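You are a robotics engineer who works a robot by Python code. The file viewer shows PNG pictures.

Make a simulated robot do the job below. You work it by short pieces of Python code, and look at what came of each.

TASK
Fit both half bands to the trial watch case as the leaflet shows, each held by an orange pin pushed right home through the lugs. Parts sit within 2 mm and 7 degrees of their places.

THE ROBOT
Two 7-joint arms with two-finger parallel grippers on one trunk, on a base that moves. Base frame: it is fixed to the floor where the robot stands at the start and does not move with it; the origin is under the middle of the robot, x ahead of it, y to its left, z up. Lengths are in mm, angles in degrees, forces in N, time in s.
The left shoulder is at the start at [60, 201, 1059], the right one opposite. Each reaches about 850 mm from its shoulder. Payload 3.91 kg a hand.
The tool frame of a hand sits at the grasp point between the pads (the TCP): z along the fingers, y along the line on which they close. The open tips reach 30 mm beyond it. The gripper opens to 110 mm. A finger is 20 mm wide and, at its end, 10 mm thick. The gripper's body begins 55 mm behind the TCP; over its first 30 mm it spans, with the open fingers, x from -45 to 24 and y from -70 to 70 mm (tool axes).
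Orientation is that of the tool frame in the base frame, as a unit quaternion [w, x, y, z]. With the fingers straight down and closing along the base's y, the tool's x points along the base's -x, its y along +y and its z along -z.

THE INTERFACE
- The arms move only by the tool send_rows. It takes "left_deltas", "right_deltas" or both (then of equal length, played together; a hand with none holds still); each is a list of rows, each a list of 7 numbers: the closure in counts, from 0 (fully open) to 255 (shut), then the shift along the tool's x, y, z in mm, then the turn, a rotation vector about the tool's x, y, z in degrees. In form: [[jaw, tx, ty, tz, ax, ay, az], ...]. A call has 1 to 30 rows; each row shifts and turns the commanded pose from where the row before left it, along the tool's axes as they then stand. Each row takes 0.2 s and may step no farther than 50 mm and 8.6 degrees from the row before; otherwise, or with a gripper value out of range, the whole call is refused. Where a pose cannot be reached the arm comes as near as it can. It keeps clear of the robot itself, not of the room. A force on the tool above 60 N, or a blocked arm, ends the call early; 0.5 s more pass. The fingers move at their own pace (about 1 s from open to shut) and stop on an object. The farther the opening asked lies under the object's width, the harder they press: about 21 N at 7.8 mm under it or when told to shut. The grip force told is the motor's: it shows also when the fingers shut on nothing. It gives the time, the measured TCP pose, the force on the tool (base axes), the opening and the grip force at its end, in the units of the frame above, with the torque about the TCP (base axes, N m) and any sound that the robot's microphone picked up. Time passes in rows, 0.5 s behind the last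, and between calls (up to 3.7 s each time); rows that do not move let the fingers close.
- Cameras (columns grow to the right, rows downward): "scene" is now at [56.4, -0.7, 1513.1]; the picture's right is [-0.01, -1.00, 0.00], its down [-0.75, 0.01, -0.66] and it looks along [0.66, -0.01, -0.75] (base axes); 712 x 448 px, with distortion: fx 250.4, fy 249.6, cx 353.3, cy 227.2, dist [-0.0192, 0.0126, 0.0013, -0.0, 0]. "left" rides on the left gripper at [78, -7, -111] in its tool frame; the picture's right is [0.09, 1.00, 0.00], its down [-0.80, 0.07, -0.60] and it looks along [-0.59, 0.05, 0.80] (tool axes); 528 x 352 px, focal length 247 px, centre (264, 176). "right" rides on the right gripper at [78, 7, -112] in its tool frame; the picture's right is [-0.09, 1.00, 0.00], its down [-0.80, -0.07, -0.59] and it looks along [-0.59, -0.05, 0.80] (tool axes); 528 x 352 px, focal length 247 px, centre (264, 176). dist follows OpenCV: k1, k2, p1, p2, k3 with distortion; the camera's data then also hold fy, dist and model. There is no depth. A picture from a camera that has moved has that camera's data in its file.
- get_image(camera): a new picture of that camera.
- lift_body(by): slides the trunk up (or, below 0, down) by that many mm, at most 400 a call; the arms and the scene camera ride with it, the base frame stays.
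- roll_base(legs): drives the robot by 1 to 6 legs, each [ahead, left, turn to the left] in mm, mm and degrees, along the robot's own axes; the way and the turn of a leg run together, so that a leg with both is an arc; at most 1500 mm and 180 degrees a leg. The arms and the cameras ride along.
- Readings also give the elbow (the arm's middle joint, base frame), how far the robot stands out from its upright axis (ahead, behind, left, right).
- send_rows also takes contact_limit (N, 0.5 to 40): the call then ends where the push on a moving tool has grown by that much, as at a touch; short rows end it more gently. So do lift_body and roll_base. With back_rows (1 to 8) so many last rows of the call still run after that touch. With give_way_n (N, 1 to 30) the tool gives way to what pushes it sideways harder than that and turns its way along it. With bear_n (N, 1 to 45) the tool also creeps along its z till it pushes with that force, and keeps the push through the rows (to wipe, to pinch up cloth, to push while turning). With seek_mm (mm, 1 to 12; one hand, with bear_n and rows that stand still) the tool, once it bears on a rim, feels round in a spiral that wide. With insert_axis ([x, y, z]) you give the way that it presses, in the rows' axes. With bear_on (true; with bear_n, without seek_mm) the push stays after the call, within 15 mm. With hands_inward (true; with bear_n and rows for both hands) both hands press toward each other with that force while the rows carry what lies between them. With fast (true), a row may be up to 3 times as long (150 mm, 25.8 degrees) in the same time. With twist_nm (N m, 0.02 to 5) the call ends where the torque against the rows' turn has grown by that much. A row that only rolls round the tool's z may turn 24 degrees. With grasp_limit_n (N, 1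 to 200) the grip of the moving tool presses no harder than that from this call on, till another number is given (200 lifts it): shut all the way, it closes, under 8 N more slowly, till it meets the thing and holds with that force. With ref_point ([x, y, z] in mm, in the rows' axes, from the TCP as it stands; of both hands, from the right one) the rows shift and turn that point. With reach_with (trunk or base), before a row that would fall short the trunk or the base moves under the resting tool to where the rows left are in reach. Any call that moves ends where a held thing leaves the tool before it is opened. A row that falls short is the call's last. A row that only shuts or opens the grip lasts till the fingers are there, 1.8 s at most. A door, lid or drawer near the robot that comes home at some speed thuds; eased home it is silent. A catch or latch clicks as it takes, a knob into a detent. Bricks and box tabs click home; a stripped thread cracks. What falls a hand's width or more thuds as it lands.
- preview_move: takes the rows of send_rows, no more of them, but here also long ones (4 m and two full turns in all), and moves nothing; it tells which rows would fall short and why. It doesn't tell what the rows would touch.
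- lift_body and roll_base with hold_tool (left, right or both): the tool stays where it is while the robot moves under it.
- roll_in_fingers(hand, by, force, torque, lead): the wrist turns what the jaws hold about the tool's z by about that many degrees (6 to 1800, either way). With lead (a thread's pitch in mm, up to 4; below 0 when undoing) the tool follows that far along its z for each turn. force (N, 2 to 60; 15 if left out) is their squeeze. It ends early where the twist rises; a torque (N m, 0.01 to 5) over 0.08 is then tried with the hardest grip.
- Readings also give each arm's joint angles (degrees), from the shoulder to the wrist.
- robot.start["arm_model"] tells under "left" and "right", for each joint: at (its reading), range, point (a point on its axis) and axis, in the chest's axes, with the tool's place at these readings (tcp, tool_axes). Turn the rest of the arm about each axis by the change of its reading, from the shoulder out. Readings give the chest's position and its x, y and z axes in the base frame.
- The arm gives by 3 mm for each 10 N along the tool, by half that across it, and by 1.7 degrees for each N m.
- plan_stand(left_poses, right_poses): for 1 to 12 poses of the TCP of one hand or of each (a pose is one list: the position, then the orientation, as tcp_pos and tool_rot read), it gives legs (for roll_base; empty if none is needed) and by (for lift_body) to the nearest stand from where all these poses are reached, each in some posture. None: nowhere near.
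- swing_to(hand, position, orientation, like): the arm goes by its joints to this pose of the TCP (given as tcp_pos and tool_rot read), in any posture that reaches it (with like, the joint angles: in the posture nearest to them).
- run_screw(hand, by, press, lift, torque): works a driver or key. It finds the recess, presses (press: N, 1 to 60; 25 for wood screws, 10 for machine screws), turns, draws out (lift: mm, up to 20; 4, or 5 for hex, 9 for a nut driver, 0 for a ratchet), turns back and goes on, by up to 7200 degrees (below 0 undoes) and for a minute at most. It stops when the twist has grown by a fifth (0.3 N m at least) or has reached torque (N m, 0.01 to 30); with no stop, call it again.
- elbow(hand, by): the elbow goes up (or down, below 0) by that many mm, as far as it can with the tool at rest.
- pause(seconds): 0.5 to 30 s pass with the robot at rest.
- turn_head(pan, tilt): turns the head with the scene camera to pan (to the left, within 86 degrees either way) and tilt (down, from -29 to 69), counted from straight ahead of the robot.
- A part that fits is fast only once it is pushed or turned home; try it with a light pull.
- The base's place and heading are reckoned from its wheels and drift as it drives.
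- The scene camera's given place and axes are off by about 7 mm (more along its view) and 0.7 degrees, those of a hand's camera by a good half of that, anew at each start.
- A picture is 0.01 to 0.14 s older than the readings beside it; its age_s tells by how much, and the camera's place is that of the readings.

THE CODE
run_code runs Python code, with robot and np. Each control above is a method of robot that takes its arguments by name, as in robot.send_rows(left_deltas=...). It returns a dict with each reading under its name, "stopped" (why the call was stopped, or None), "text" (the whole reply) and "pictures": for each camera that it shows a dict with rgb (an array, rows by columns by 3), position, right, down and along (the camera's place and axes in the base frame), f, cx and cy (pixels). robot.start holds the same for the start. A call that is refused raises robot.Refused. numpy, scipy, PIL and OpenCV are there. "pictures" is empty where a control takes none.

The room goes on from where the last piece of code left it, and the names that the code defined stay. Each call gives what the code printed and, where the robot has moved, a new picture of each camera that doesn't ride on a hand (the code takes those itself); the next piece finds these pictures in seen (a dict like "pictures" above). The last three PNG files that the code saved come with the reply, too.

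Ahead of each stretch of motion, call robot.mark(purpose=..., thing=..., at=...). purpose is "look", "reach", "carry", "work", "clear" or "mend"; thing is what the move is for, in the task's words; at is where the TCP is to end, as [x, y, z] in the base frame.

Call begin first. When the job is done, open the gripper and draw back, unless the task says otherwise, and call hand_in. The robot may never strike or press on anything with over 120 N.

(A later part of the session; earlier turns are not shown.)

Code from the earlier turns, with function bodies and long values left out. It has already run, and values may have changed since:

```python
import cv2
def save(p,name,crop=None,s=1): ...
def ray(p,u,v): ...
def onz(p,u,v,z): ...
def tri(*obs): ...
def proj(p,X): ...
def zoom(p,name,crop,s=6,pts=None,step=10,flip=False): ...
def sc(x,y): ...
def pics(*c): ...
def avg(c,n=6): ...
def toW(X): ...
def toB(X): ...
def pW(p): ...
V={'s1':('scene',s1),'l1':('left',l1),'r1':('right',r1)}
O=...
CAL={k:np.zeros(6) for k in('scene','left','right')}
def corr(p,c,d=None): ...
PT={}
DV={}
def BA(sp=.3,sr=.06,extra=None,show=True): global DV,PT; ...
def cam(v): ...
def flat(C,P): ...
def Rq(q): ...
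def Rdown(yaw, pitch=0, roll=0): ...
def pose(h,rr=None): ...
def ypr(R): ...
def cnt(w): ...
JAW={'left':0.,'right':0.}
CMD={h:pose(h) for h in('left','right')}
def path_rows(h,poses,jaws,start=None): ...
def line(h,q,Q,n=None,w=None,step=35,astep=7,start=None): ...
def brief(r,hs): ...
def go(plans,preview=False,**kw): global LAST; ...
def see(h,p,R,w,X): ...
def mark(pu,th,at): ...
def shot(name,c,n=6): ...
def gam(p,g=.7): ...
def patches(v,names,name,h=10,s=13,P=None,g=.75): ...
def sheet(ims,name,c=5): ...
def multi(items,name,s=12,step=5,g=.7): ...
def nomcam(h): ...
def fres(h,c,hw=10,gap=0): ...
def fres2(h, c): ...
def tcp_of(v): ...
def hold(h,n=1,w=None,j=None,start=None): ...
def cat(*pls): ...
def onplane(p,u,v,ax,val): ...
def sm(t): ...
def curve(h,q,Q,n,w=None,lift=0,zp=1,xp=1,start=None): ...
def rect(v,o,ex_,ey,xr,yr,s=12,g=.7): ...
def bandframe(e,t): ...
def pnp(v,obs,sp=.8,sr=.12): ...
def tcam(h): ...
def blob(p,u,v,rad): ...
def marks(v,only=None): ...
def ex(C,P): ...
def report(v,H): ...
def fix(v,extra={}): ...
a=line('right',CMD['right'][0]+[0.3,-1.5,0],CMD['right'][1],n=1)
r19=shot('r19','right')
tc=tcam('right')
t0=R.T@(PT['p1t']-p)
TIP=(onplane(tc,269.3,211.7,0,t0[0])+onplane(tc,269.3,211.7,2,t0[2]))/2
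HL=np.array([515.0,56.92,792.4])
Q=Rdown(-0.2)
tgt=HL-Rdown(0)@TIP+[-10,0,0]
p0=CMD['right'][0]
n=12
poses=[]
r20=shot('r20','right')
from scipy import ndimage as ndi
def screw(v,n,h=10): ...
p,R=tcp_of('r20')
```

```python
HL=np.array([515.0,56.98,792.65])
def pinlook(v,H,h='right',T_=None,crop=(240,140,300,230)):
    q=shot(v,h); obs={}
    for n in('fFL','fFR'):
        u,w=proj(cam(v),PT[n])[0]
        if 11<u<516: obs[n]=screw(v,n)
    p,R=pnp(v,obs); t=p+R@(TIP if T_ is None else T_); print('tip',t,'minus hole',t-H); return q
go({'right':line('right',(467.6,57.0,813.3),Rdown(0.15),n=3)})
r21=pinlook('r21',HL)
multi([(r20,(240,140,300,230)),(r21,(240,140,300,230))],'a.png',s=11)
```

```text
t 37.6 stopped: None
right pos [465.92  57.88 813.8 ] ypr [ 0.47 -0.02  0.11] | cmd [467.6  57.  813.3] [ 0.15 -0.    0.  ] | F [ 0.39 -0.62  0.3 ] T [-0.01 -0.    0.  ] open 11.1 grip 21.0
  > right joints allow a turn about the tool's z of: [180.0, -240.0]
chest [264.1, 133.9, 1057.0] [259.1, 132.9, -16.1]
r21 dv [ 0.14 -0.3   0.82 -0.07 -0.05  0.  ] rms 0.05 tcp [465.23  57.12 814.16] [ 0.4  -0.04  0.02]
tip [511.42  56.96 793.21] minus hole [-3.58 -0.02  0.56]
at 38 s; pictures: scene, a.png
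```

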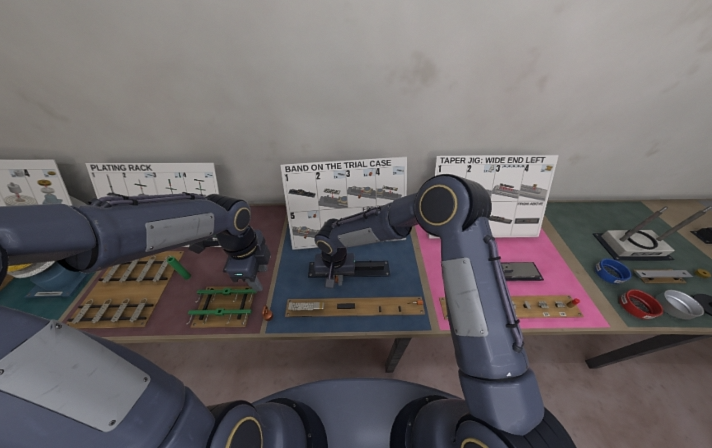

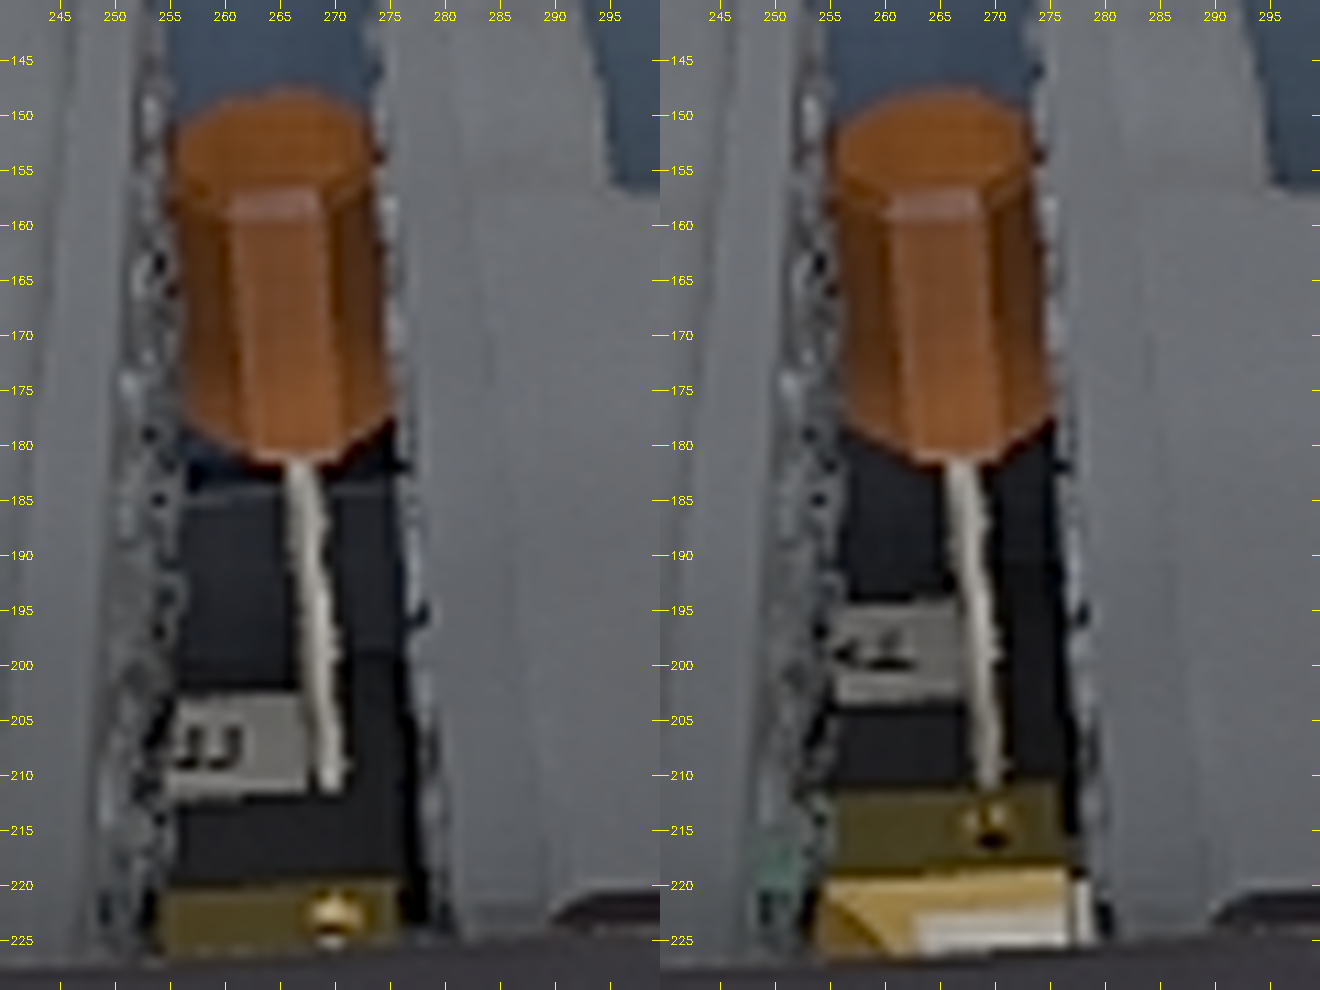

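```python
mark('work','first orange pin',(499,57.1,813.6))
c0,Q=CMD['right']
poses=[(c0+[x,0,-.5],Q) for x in (2,3.5,5,6.5,8,9.5,11,13,15)]
go({'right':(poses,[255]*len(poses))},contact_limit=5)
r22=pinlook('r22',HL)
multi([(r21,(240,140,300,230)),(r22,(240,140,300,230))],'a.png',s=11)
```

```text
t 39.6 stopped: None
right pos [480.83  57.08 814.2 ] ypr [ 0.36 -0.13  0.1 ] | cmd [482.6  57.  812.8] [ 0.15 -0.    0.  ] | F [-0.56 -0.58 -0.5 ] T [-0.02  0.04 -0.03] open 11.1 grip 20.9
  > right joints allow a turn about the tool's z of: [180.0, -240.0]
chest [264.1, 133.9, 1057.0] [259.1, 132.9, -16.1]
r22 dv [ 0.02 -0.44  0.56 -0.01 -0.02 -0.1 ] rms 0.07 tcp [479.87  57.37 814.23] [ 0.33 -0.1  -0.11]
tip [526.03  57.1  793.23] minus hole [11.03  0.12  0.58]
at 40 s; pictures: scene, a.png
```

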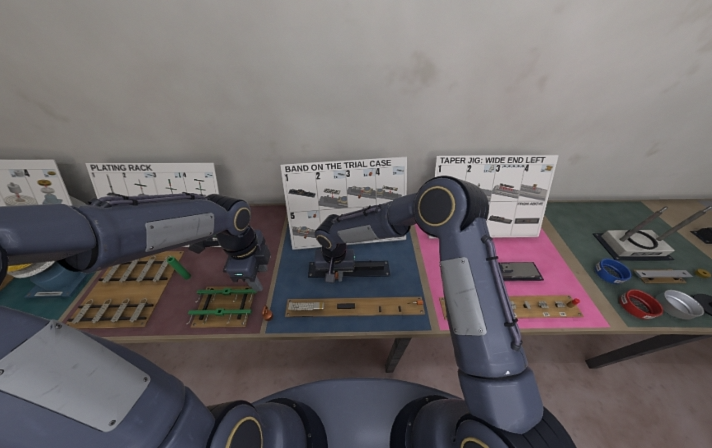

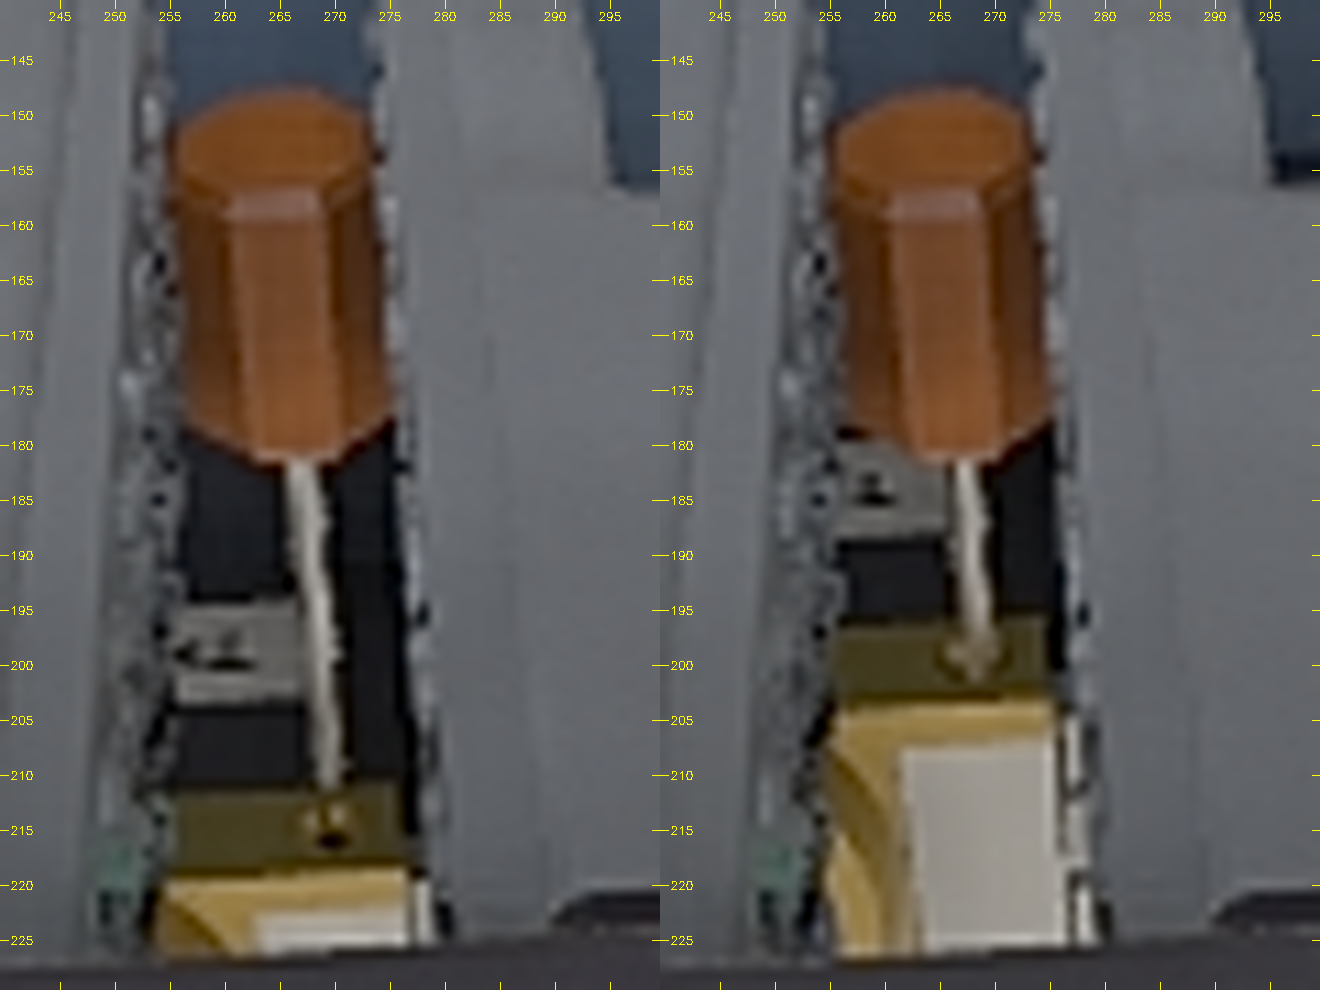

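```python
c0,Q=CMD['right']
poses=[(c0+[x,0,-.2],Q) for x in (3,6,9,12,14,15.5,17,18,19,20,21,22,23,24)]
go({'right':(poses,[255]*len(poses))},contact_limit=15)
r23=pinlook('r23',HL)
multi([(r22,(240,140,300,230)),(r23,(240,140,300,230))],'a.png',s=11)
```

```text
t 42.6 stopped: None
right pos [499.66  57.83 813.5 ] ypr [ 0.23 -0.55 -0.19] | cmd [506.6  57.  812.6] [ 0.15 -0.    0.  ] | F [-10.38  -2.99   1.9 ] T [-0.08  0.1  -0.09] open 11.2 grip 20.7
  > right joints allow a turn about the tool's z of: [170.0, -240.0]
chest [263.9, 134.4, 1059.0] [258.9, 132.9, -16.1]
r23 dv [ 0.19  0.43  0.82  0.04 -0.04 -0.03] rms 0.06 tcp [499.46  57.16 814.07] [ 0.27 -0.57 -0.17]
tip [545.45  56.83 792.69] minus hole [30.45 -0.15  0.04]
at 43 s; pictures: scene, a.png
```

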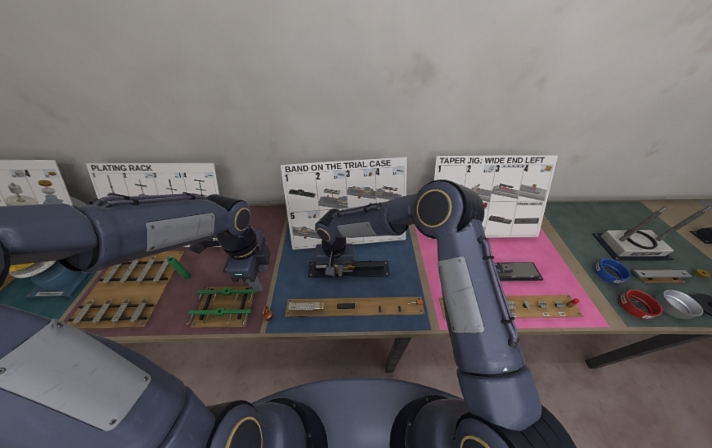

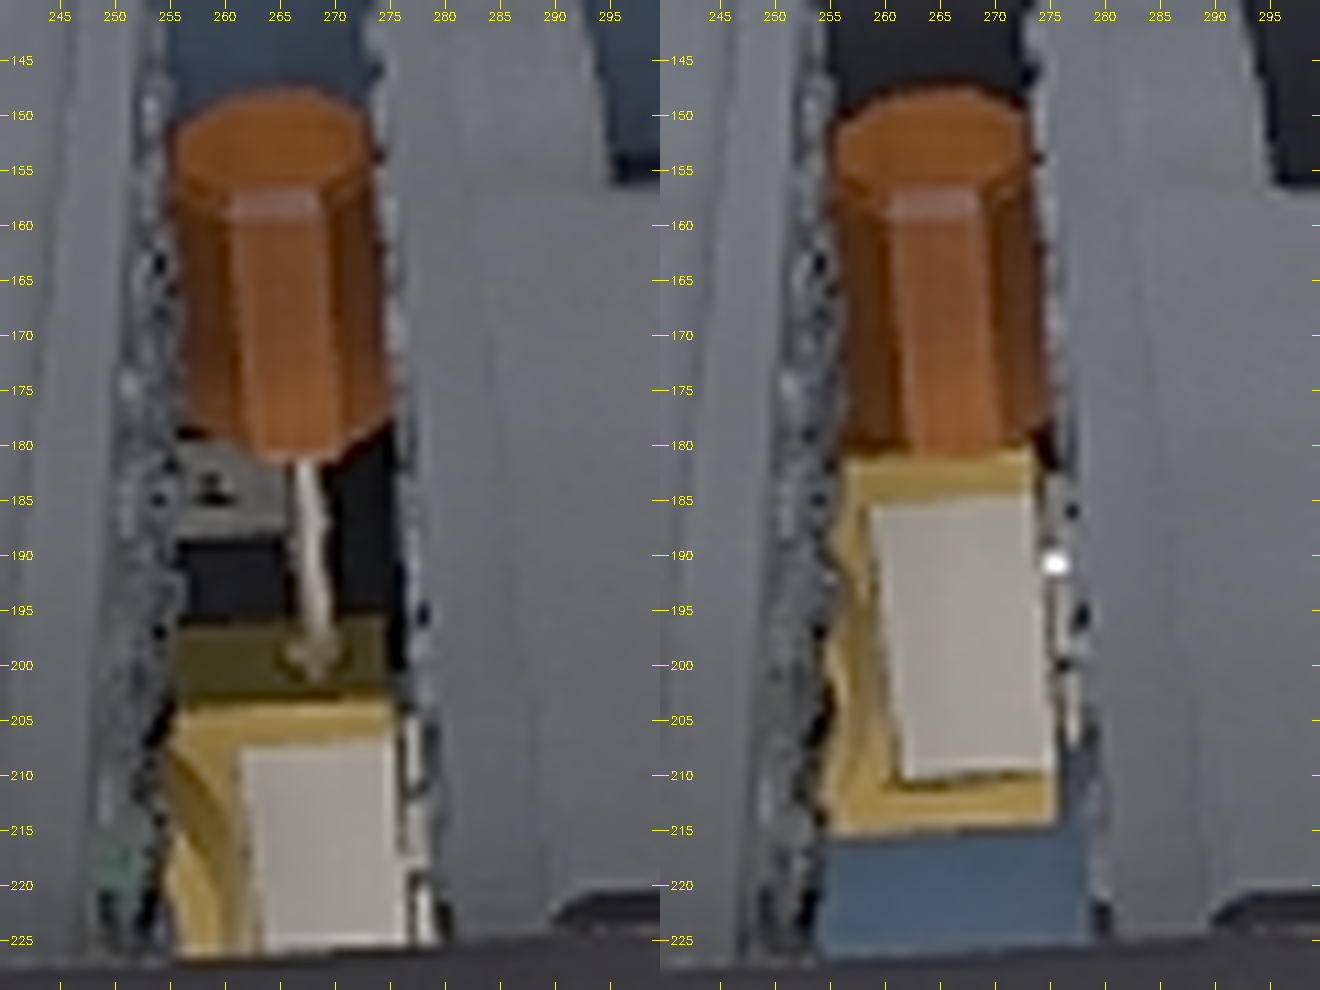

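```python
c0,Q=CMD['right']
poses=[(c0+[x,-.3,0.2],Q) for x in (1.2,2.4,3.5,3.5,3.5)]
go({'right':(poses,[255]*len(poses))})
r24=pinlook('r24',HL)
multi([(r23,(240,140,300,230)),(r24,(240,140,300,230))],'a.png',s=11)
```

```text
t 43.7 stopped: None
right pos [501.4   57.92 813.7 ] ypr [ 0.36 -1.25 -0.17] | cmd [510.1  56.7 812.8] [ 0.15 -0.    0.  ] | F [-18.93  -4.01   5.  ] T [-0.08  0.36 -0.05] open 11.2 grip 21.3
  > left_mean force: [0.02, 0.49, 0.34]
  > right_mean force: [-19.14, 1.41, 5.08]
  > right joints allow a turn about the tool's z of: [170.0, -240.0]
chest [262.8, 134.9, 1057.7] [258.9, 132.9, -16.1]
r24 dv [-0.47  0.86  0.8   0.05  0.    0.03] rms 0.06 tcp [500.14  57.5  813.73] [ 0.34 -1.2  -0.31]
tip [545.9   57.17 791.85] minus hole [30.9   0.19 -0.8 ]
at 44 s; pictures: scene, a.png
```

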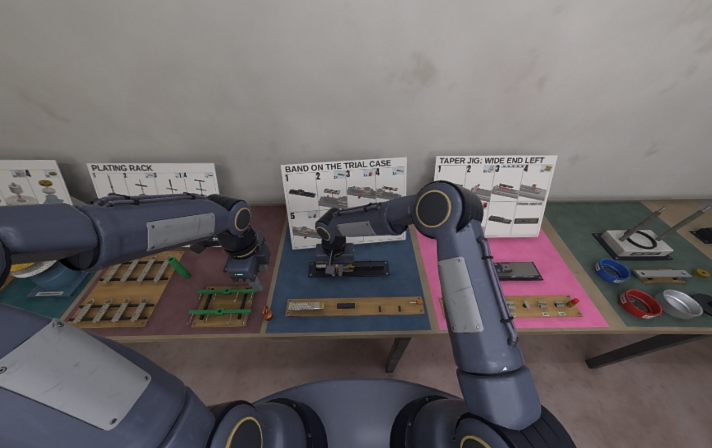

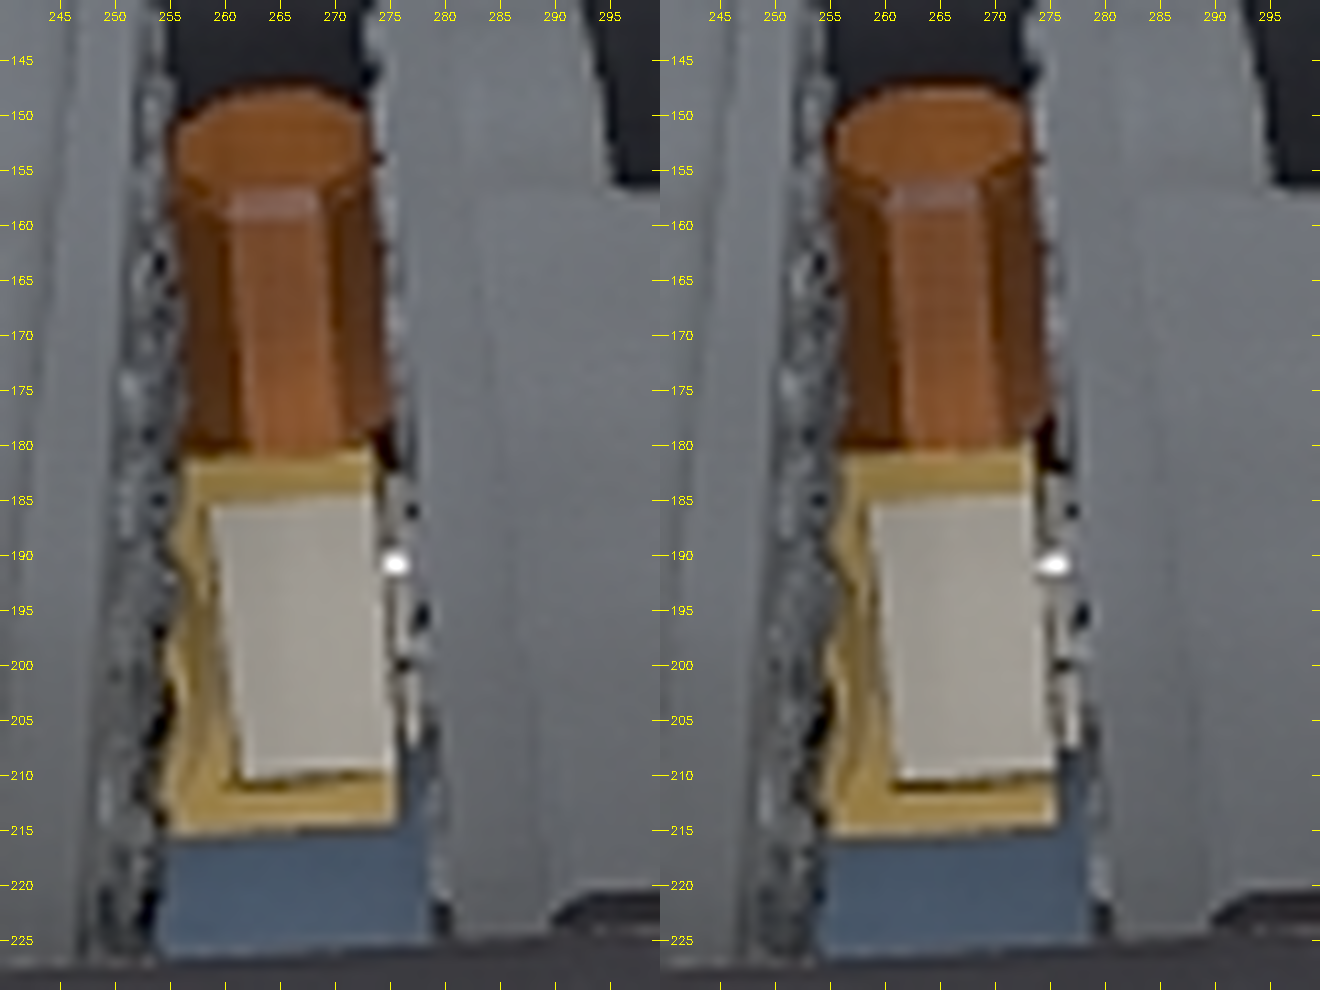

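```python
c0,Q=CMD['right']
poses=[(np.array([x,57,813.0]),Q) for x in (506,502,500,498.5,498.5,498.5,498.5)]
go({'right':(poses,[255]*len(poses))})
r25=pinlook('r25',HL)
multi([(r24,(240,140,300,230)),(r25,(240,140,300,230))],'a.png',s=11)
```

```text
t 45.2 stopped: None
right pos [497.56  57.54 813.  ] ypr [ 0.36 -0.11 -0.02] | cmd [498.5  57.  813. ] [ 0.15 -0.    0.  ] | F [ 1.23 -1.73 -1.9 ] T [-0.04  0.05 -0.07] open 11.2 grip 21.2
  > left_mean force: [-0.32, 0.08, 0.01]
  > right_mean force: [0.94, -2.28, -2.19]
  > right joints allow a turn about the tool's z of: [170.0, -240.0]
chest [265.1, 133.9, 1057.5] [259.1, 132.9, -16.1]
r25 dv [ 0.47  0.32 -0.79  0.04 -0.    0.05] rms 0.05 tcp [496.13  57.22 814.03] [ 0.34 -0.06 -0.03]
tip [542.31  57.   793.07] minus hole [27.31  0.02  0.42]
at 46 s; pictures: scene, a.png
```

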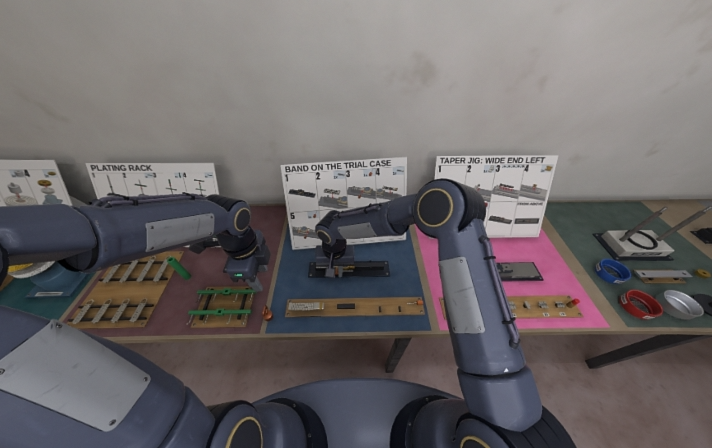

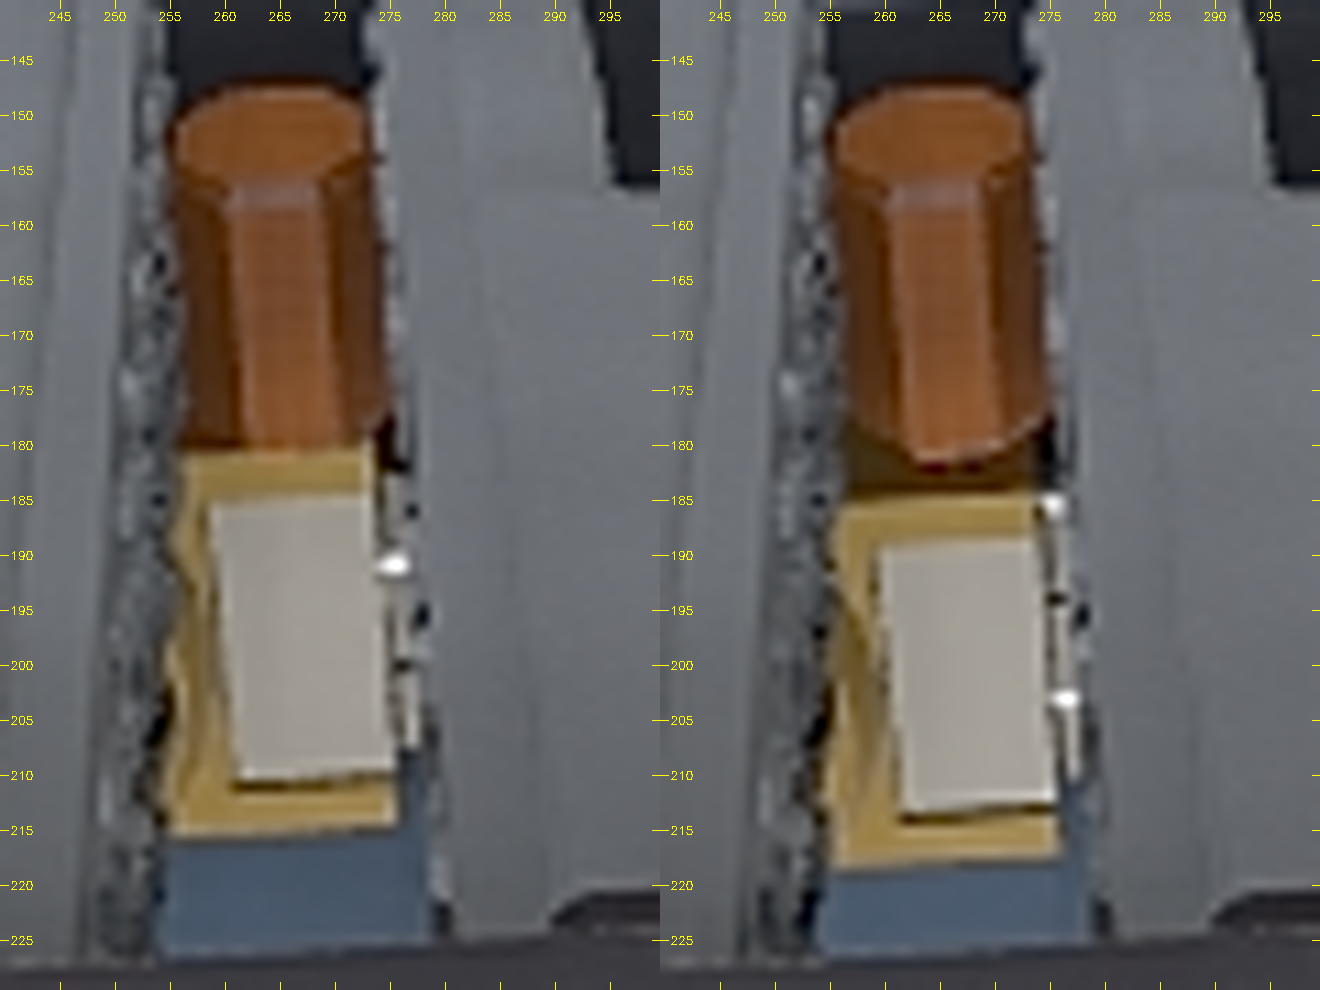

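```python
c0,Q=CMD['right']
poses=[(np.array([x,56.6,812.5]),Q) for x in (499.5,500.4,501.2,501.2,501.2,501.2)]
go({'right':(poses,[255]*len(poses))})
r26=pinlook('r26',HL)
multi([(r24,(240,140,300,230)),(r26,(240,140,300,230))],'a.png',s=11)
```

```text
t 51.0 stopped: None
right pos [500.46  56.5  812.3 ] ypr [ 0.36 -0.13  0.1 ] | cmd [501.2  56.6 812.5] [ 0.15 -0.    0.  ] | F [ 0.38  0.11 -0.4 ] T [-0.    0.01 -0.03] open 11.2 grip 21.3
  > left_mean force: [-0.07, -0.19, -0.2]
  > right_mean force: [-0.44, -0.28, 0.04]
  > right joints allow a turn about the tool's z of: [170.0, -240.0]
chest [264.9, 134.1, 1057.5] [259.1, 132.9, -16.1]
r26 dv [-0.42 -0.17 -0.01 -0.03  0.03  0.01] rms 0.03 tcp [499.47  57.38 813.23] [ 0.33  0.02 -0.03]
tip [545.69  57.15 792.33] minus hole [30.69  0.17 -0.32]
at 51 s; pictures: scene, a.png
```

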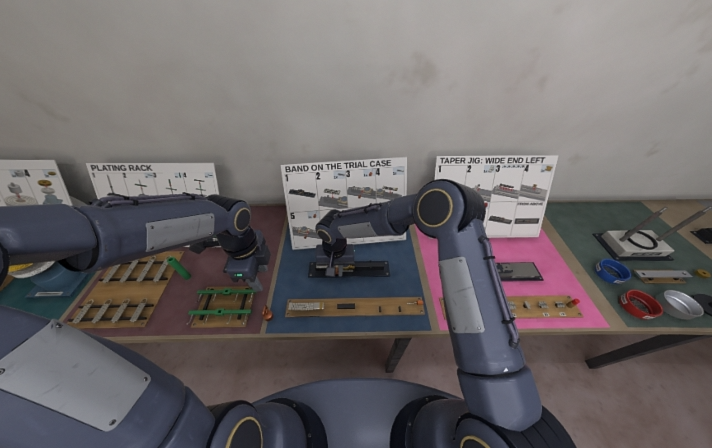

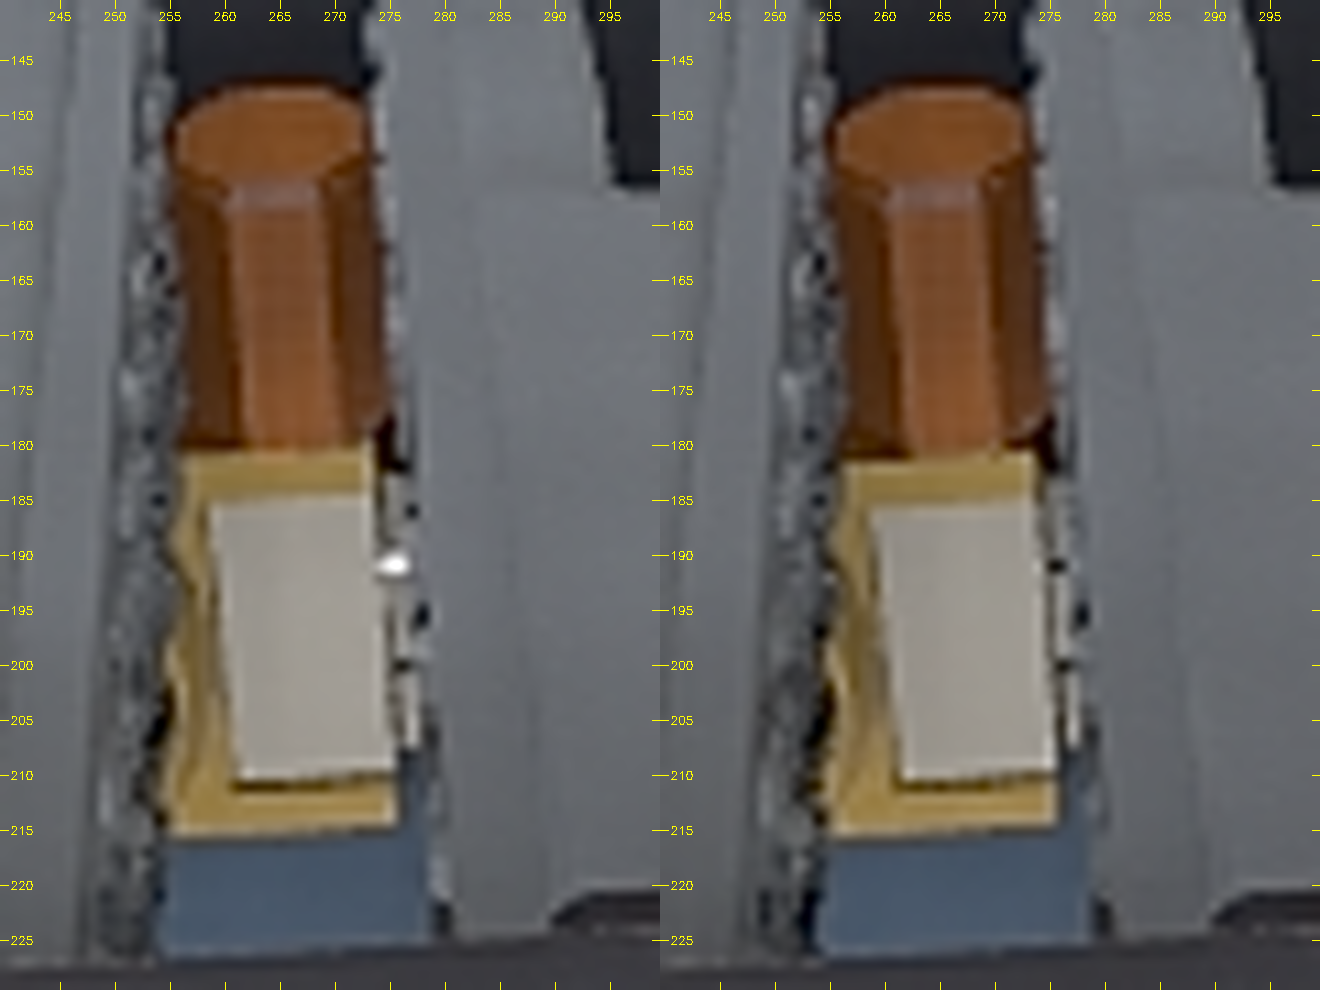

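```python
poses=[(np.array([x,56.6,812.6]),Q) for x in (503.5,506,507.5,507.5,507.5,504,501.5,500.3,500.3,500.3,500.3)]
go({'right':(poses,[255]*len(poses))})
r27=pinlook('r27',HL)
multi([(r26,(240,140,300,230)),(r27,(240,140,300,230))],'a.png',s=11)
```

```text
t 53.3 stopped: None
right pos [500.62  57.38 813.6 ] ypr [ 0.36 -0.23 -0.03] | cmd [500.3  56.6 812.6] [ 0.15 -0.    0.  ] | F [ 1.76 -0.32 -3.6 ] T [0.01 0.13 0.01] open 11.1 grip 21.2
  > left_mean force: [0.12, -0.08, 0.17]
  > right_mean force: [1.04, 0.02, -3.16]
  > right joints allow a turn about the tool's z of: [170.0, -240.0]
chest [265.3, 134.0, 1057.5] [259.1, 132.9, -16.1]
r27 dv [-0.13 -0.18  0.46 -0.   -0.01 -0.07] rms 0.05 tcp [498.41  56.3  813.7 ] [ 0.42 -0.18  0.08]
tip [544.55  56.17 792.63] minus hole [29.55 -0.81 -0.02]
at 53 s; pictures: scene, a.png
```

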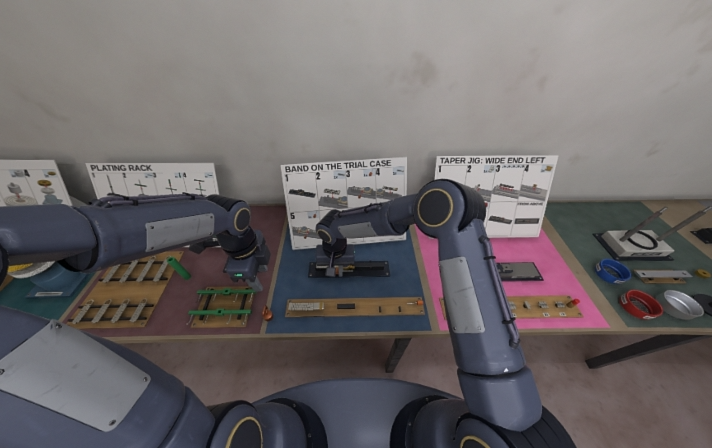

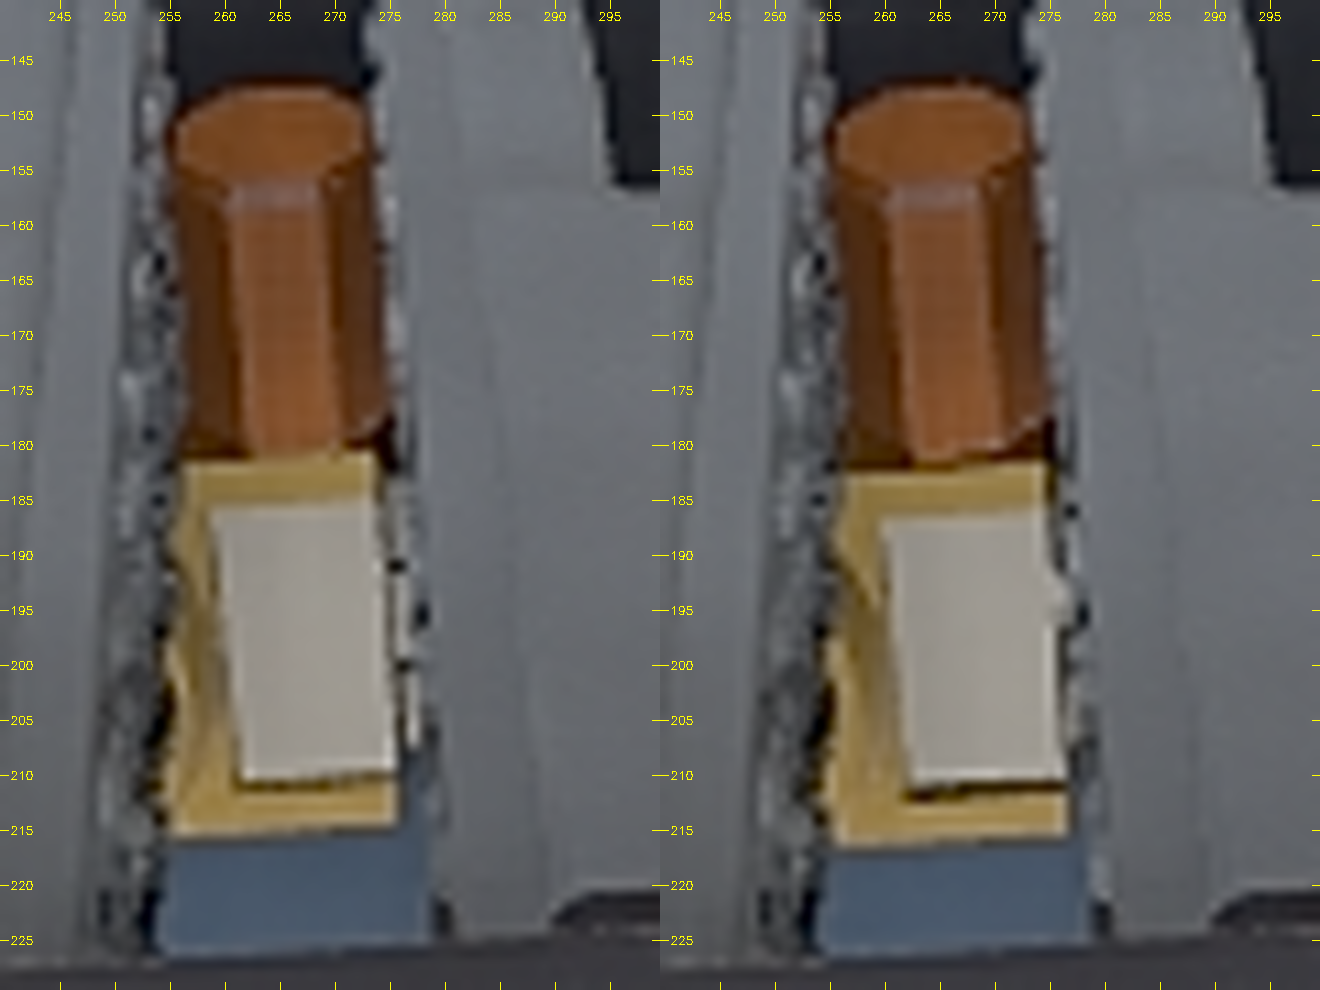

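```python
poses=[(np.array([x,56.8,812.3]),Q) for x in (503,505.5,505.5,502.6,502.6)]
go({'right':(poses,[255]*4+[cnt(16.5)])})
r28=pinlook('r28',HL)
multi([(r24,(240,140,300,230)),(r28,(240,140,300,230))],'a.png',s=11)
```

```text
t 55.5 stopped: None
right pos [501.38  55.83 813.9 ] ypr [ 0.47 -0.11 -0.02] | cmd [502.6  56.8 812.3] [ 0.15 -0.    0.  ] | F [-0.42  2.17  0.8 ] T [ 0.01 -0.06  0.01] open 15.9 grip 0.1
  > right joints allow a turn about the tool's z of: [170.0, -240.0]
chest [264.8, 134.2, 1057.5] [259.1, 132.9, -16.1]
r28 dv [-0.23  0.08  0.27 -0.02  0.    0.03] rms 0.03 tcp [500.6   55.87 814.3 ] [ 0.43 -0.12  0.04]
tip [546.76  55.75 793.27] minus hole [31.76 -1.23  0.62]
at 56 s; pictures: scene, a.png
```

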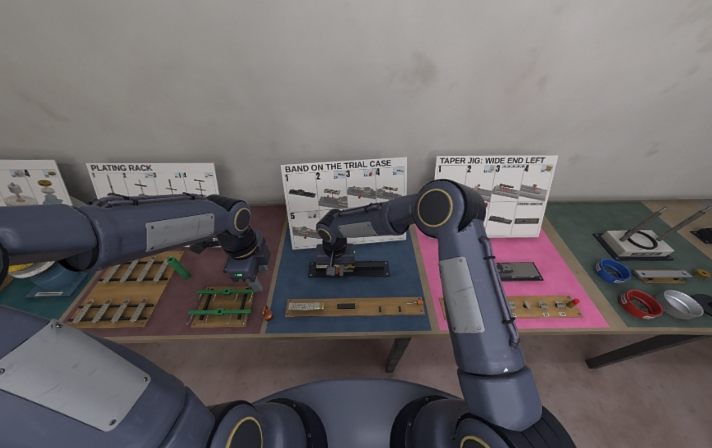

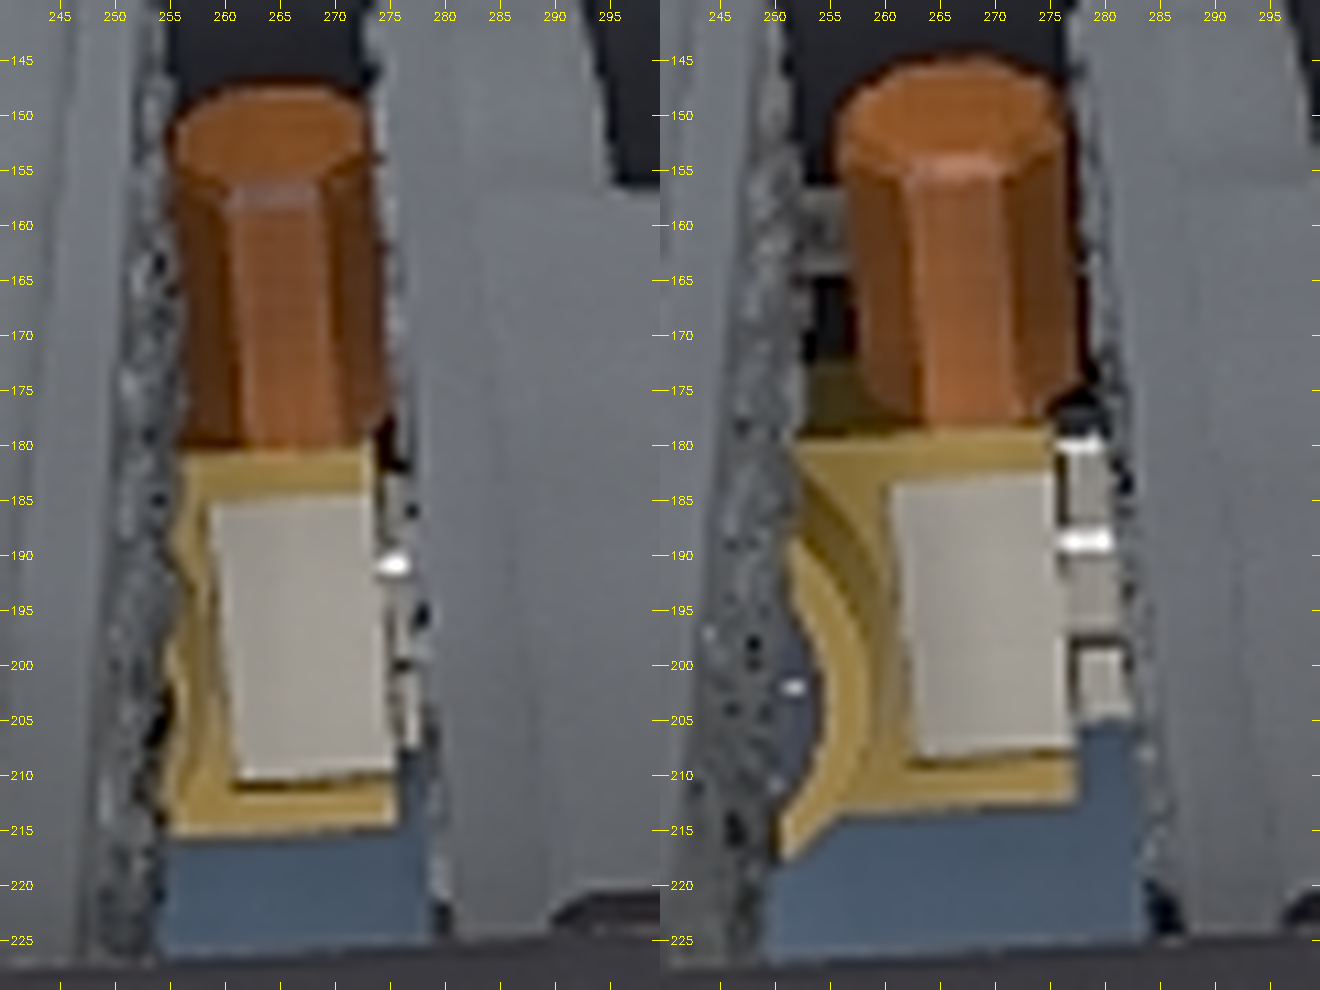

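```python
print('guide L',[onplane(cam('r7'),*uv,2,794) for uv in[(93,132),(96,133.5),(91,142.5),(151,157.5),(147.5,165.5)]])
print('guide R',tri((cam('r3'),1120/2.5-.5,520/2.5-.5),(cam('r2'),868/2.5-.5,398/2.5-.5)))
print('B clasp',onz(cam('r4'),222.5,33.5,777.5),onz(cam('r4'),268.5,29.5,777.5),PT['BeF'],PT['BeB'])
c0,Q=CMD['right']
mark('clear','first orange pin',c0+[-4,1,26])
go({'right':([(c0+[-.5,1,7],Q),(c0+[-1.5,1.2,16],Q),(c0+[-6,0,28],Q)],[JAW['right']]*3)})
mark('reach','half band with the clasp (left hand); second orange pin (right hand)',(393.6,152.6,798))
pl={'right':curve('right',(401.2,-205.5,822),Rdown(91.8),13,w=24,lift=14,zp=2),'left':curve('left',(393.6,152.6,825),Rdown(-90),13,w=36,zp=1.5)}
go(pl,preview=True); go(pl)
r29=shot('r29','right'); l29=shot('l29','left')
for v in('r29','l29'): p,R=tcp_of(v); print(p,ypr(R))
save(gam(r29),'a.png',s=2.5); save(gam(l29,.9),'b.png',s=2.5)
```

```text
guide L [array([543.82, 111.7 , 794.  ]), array([542.42, 111.81, 794.  ]), array([543.7 , 118.41, 794.  ]), array([515.17, 111.71, 794.  ]), array([515.33, 117.71, 794.  ])]
guide R (array([541.91, -53.71, 792.26]), [0.59, 0.59])
B clasp [383.45  95.69 777.5 ] [403.87  95.44 777.5 ] [382.27 199.64 777.47] [404.98 199.52 778.03]
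t 56.5 stopped: None
right pos [492.95  56.21 842.4 ] ypr [ 0.47 -0.11 -0.02] | cmd [496.6  56.8 840.3] [ 0.15 -0.    0.  ] | F [ 0.54 -0.78 -0.1 ] T [-0.    0.01  0.01] open 15.7 grip 0.0
  > right joints allow a turn about the tool's z of: [180.0, -240.0]
chest [264.7, 134.1, 1057.5] [259.0, 132.9, -16.1]
every row is in reach
t 60.2 stopped: None
right pos [ 402.18 -204.49  823.5 ] ypr [91.88  0.34 -0.12] | cmd [ 401.2 -205.5  822. ] [91.8 -0.   0. ] | F [ 0.13 -0.8  -0.7 ] T [ 0.01  0.   -0.02] open 23.7 grip 0.1
left pos [393.27 151.29 827.3 ] ypr [-90.16   0.44  -0.18] | cmd [393.6 152.6 825. ] [-90.  -0.   0.] | F [ 0.8   0.13 -0.2 ] T [-0.04  0.02  0.02] open 35.0 grip 0.1
  > left joints allow a turn about the tool's z of: [150.0, -310.0]
  > right joints allow a turn about the tool's z of: [320.0, -140.0]
chest [265.6, 131.5, 1057.1] [259.1, 132.9, -16.1]
[ 400.76 -205.06  823.28] [91.81  0.35 -0.02]
[393.12 151.16 826.47] [-90.14   0.29  -0.3 ]
at 60 s; pictures: scene, a.png, b.png
```

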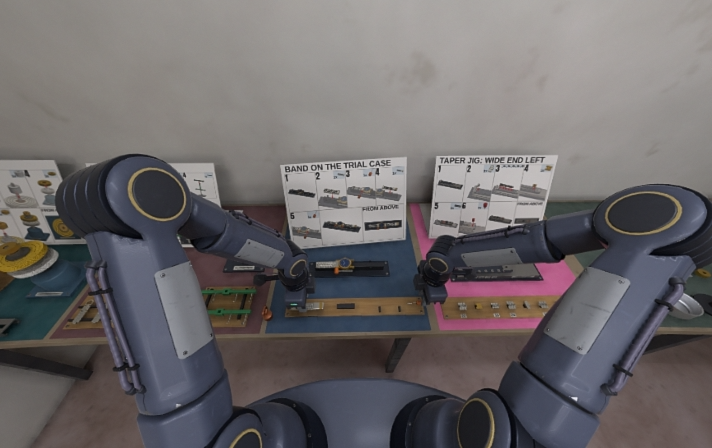

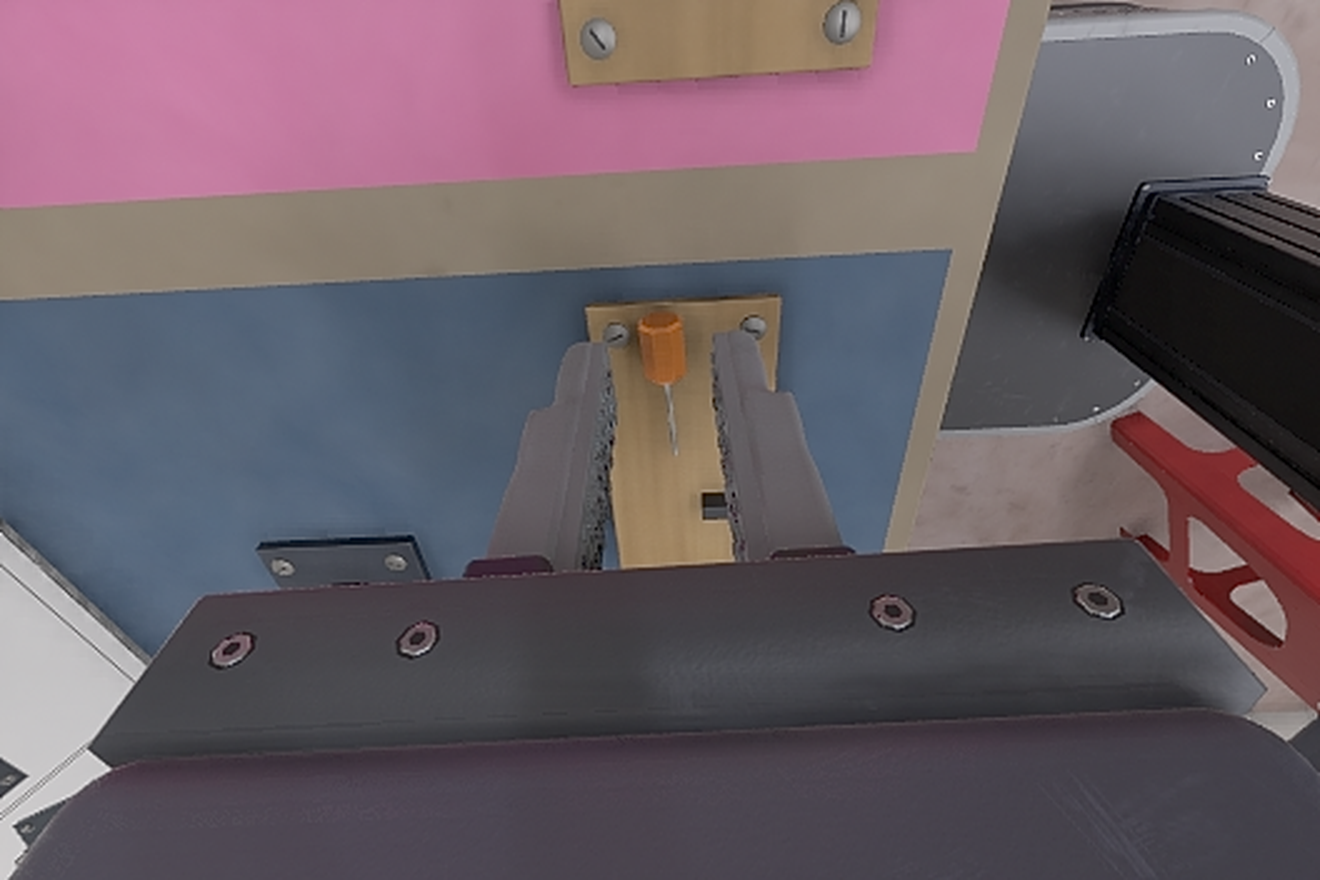

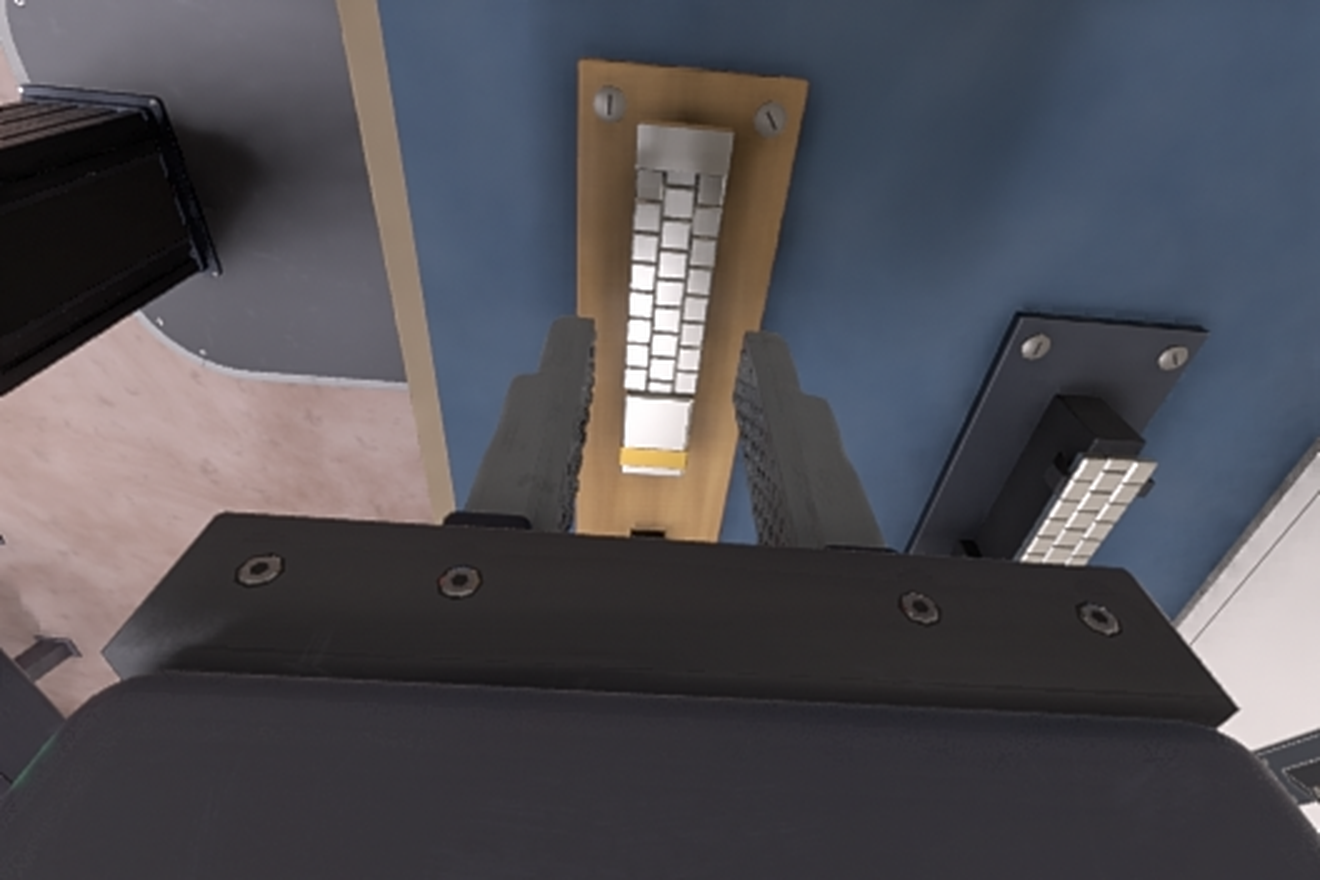

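```python
zoom(gam(l29,.9),'a.png',(225,20,330,200),6,step=5)
sheet(patches('l29',['tFL','tBL','fFL','fBL','BeF','BeB'],'')+patches('r29',['tFR','tBR','fFR','fBR','p2t'],''),'b.png',c=4)
zoom(gam(r29),'c.png',(230,112,315,192),12,step=5)
```

```text
at 60 s; pictures: a.png, b.png, c.png
```

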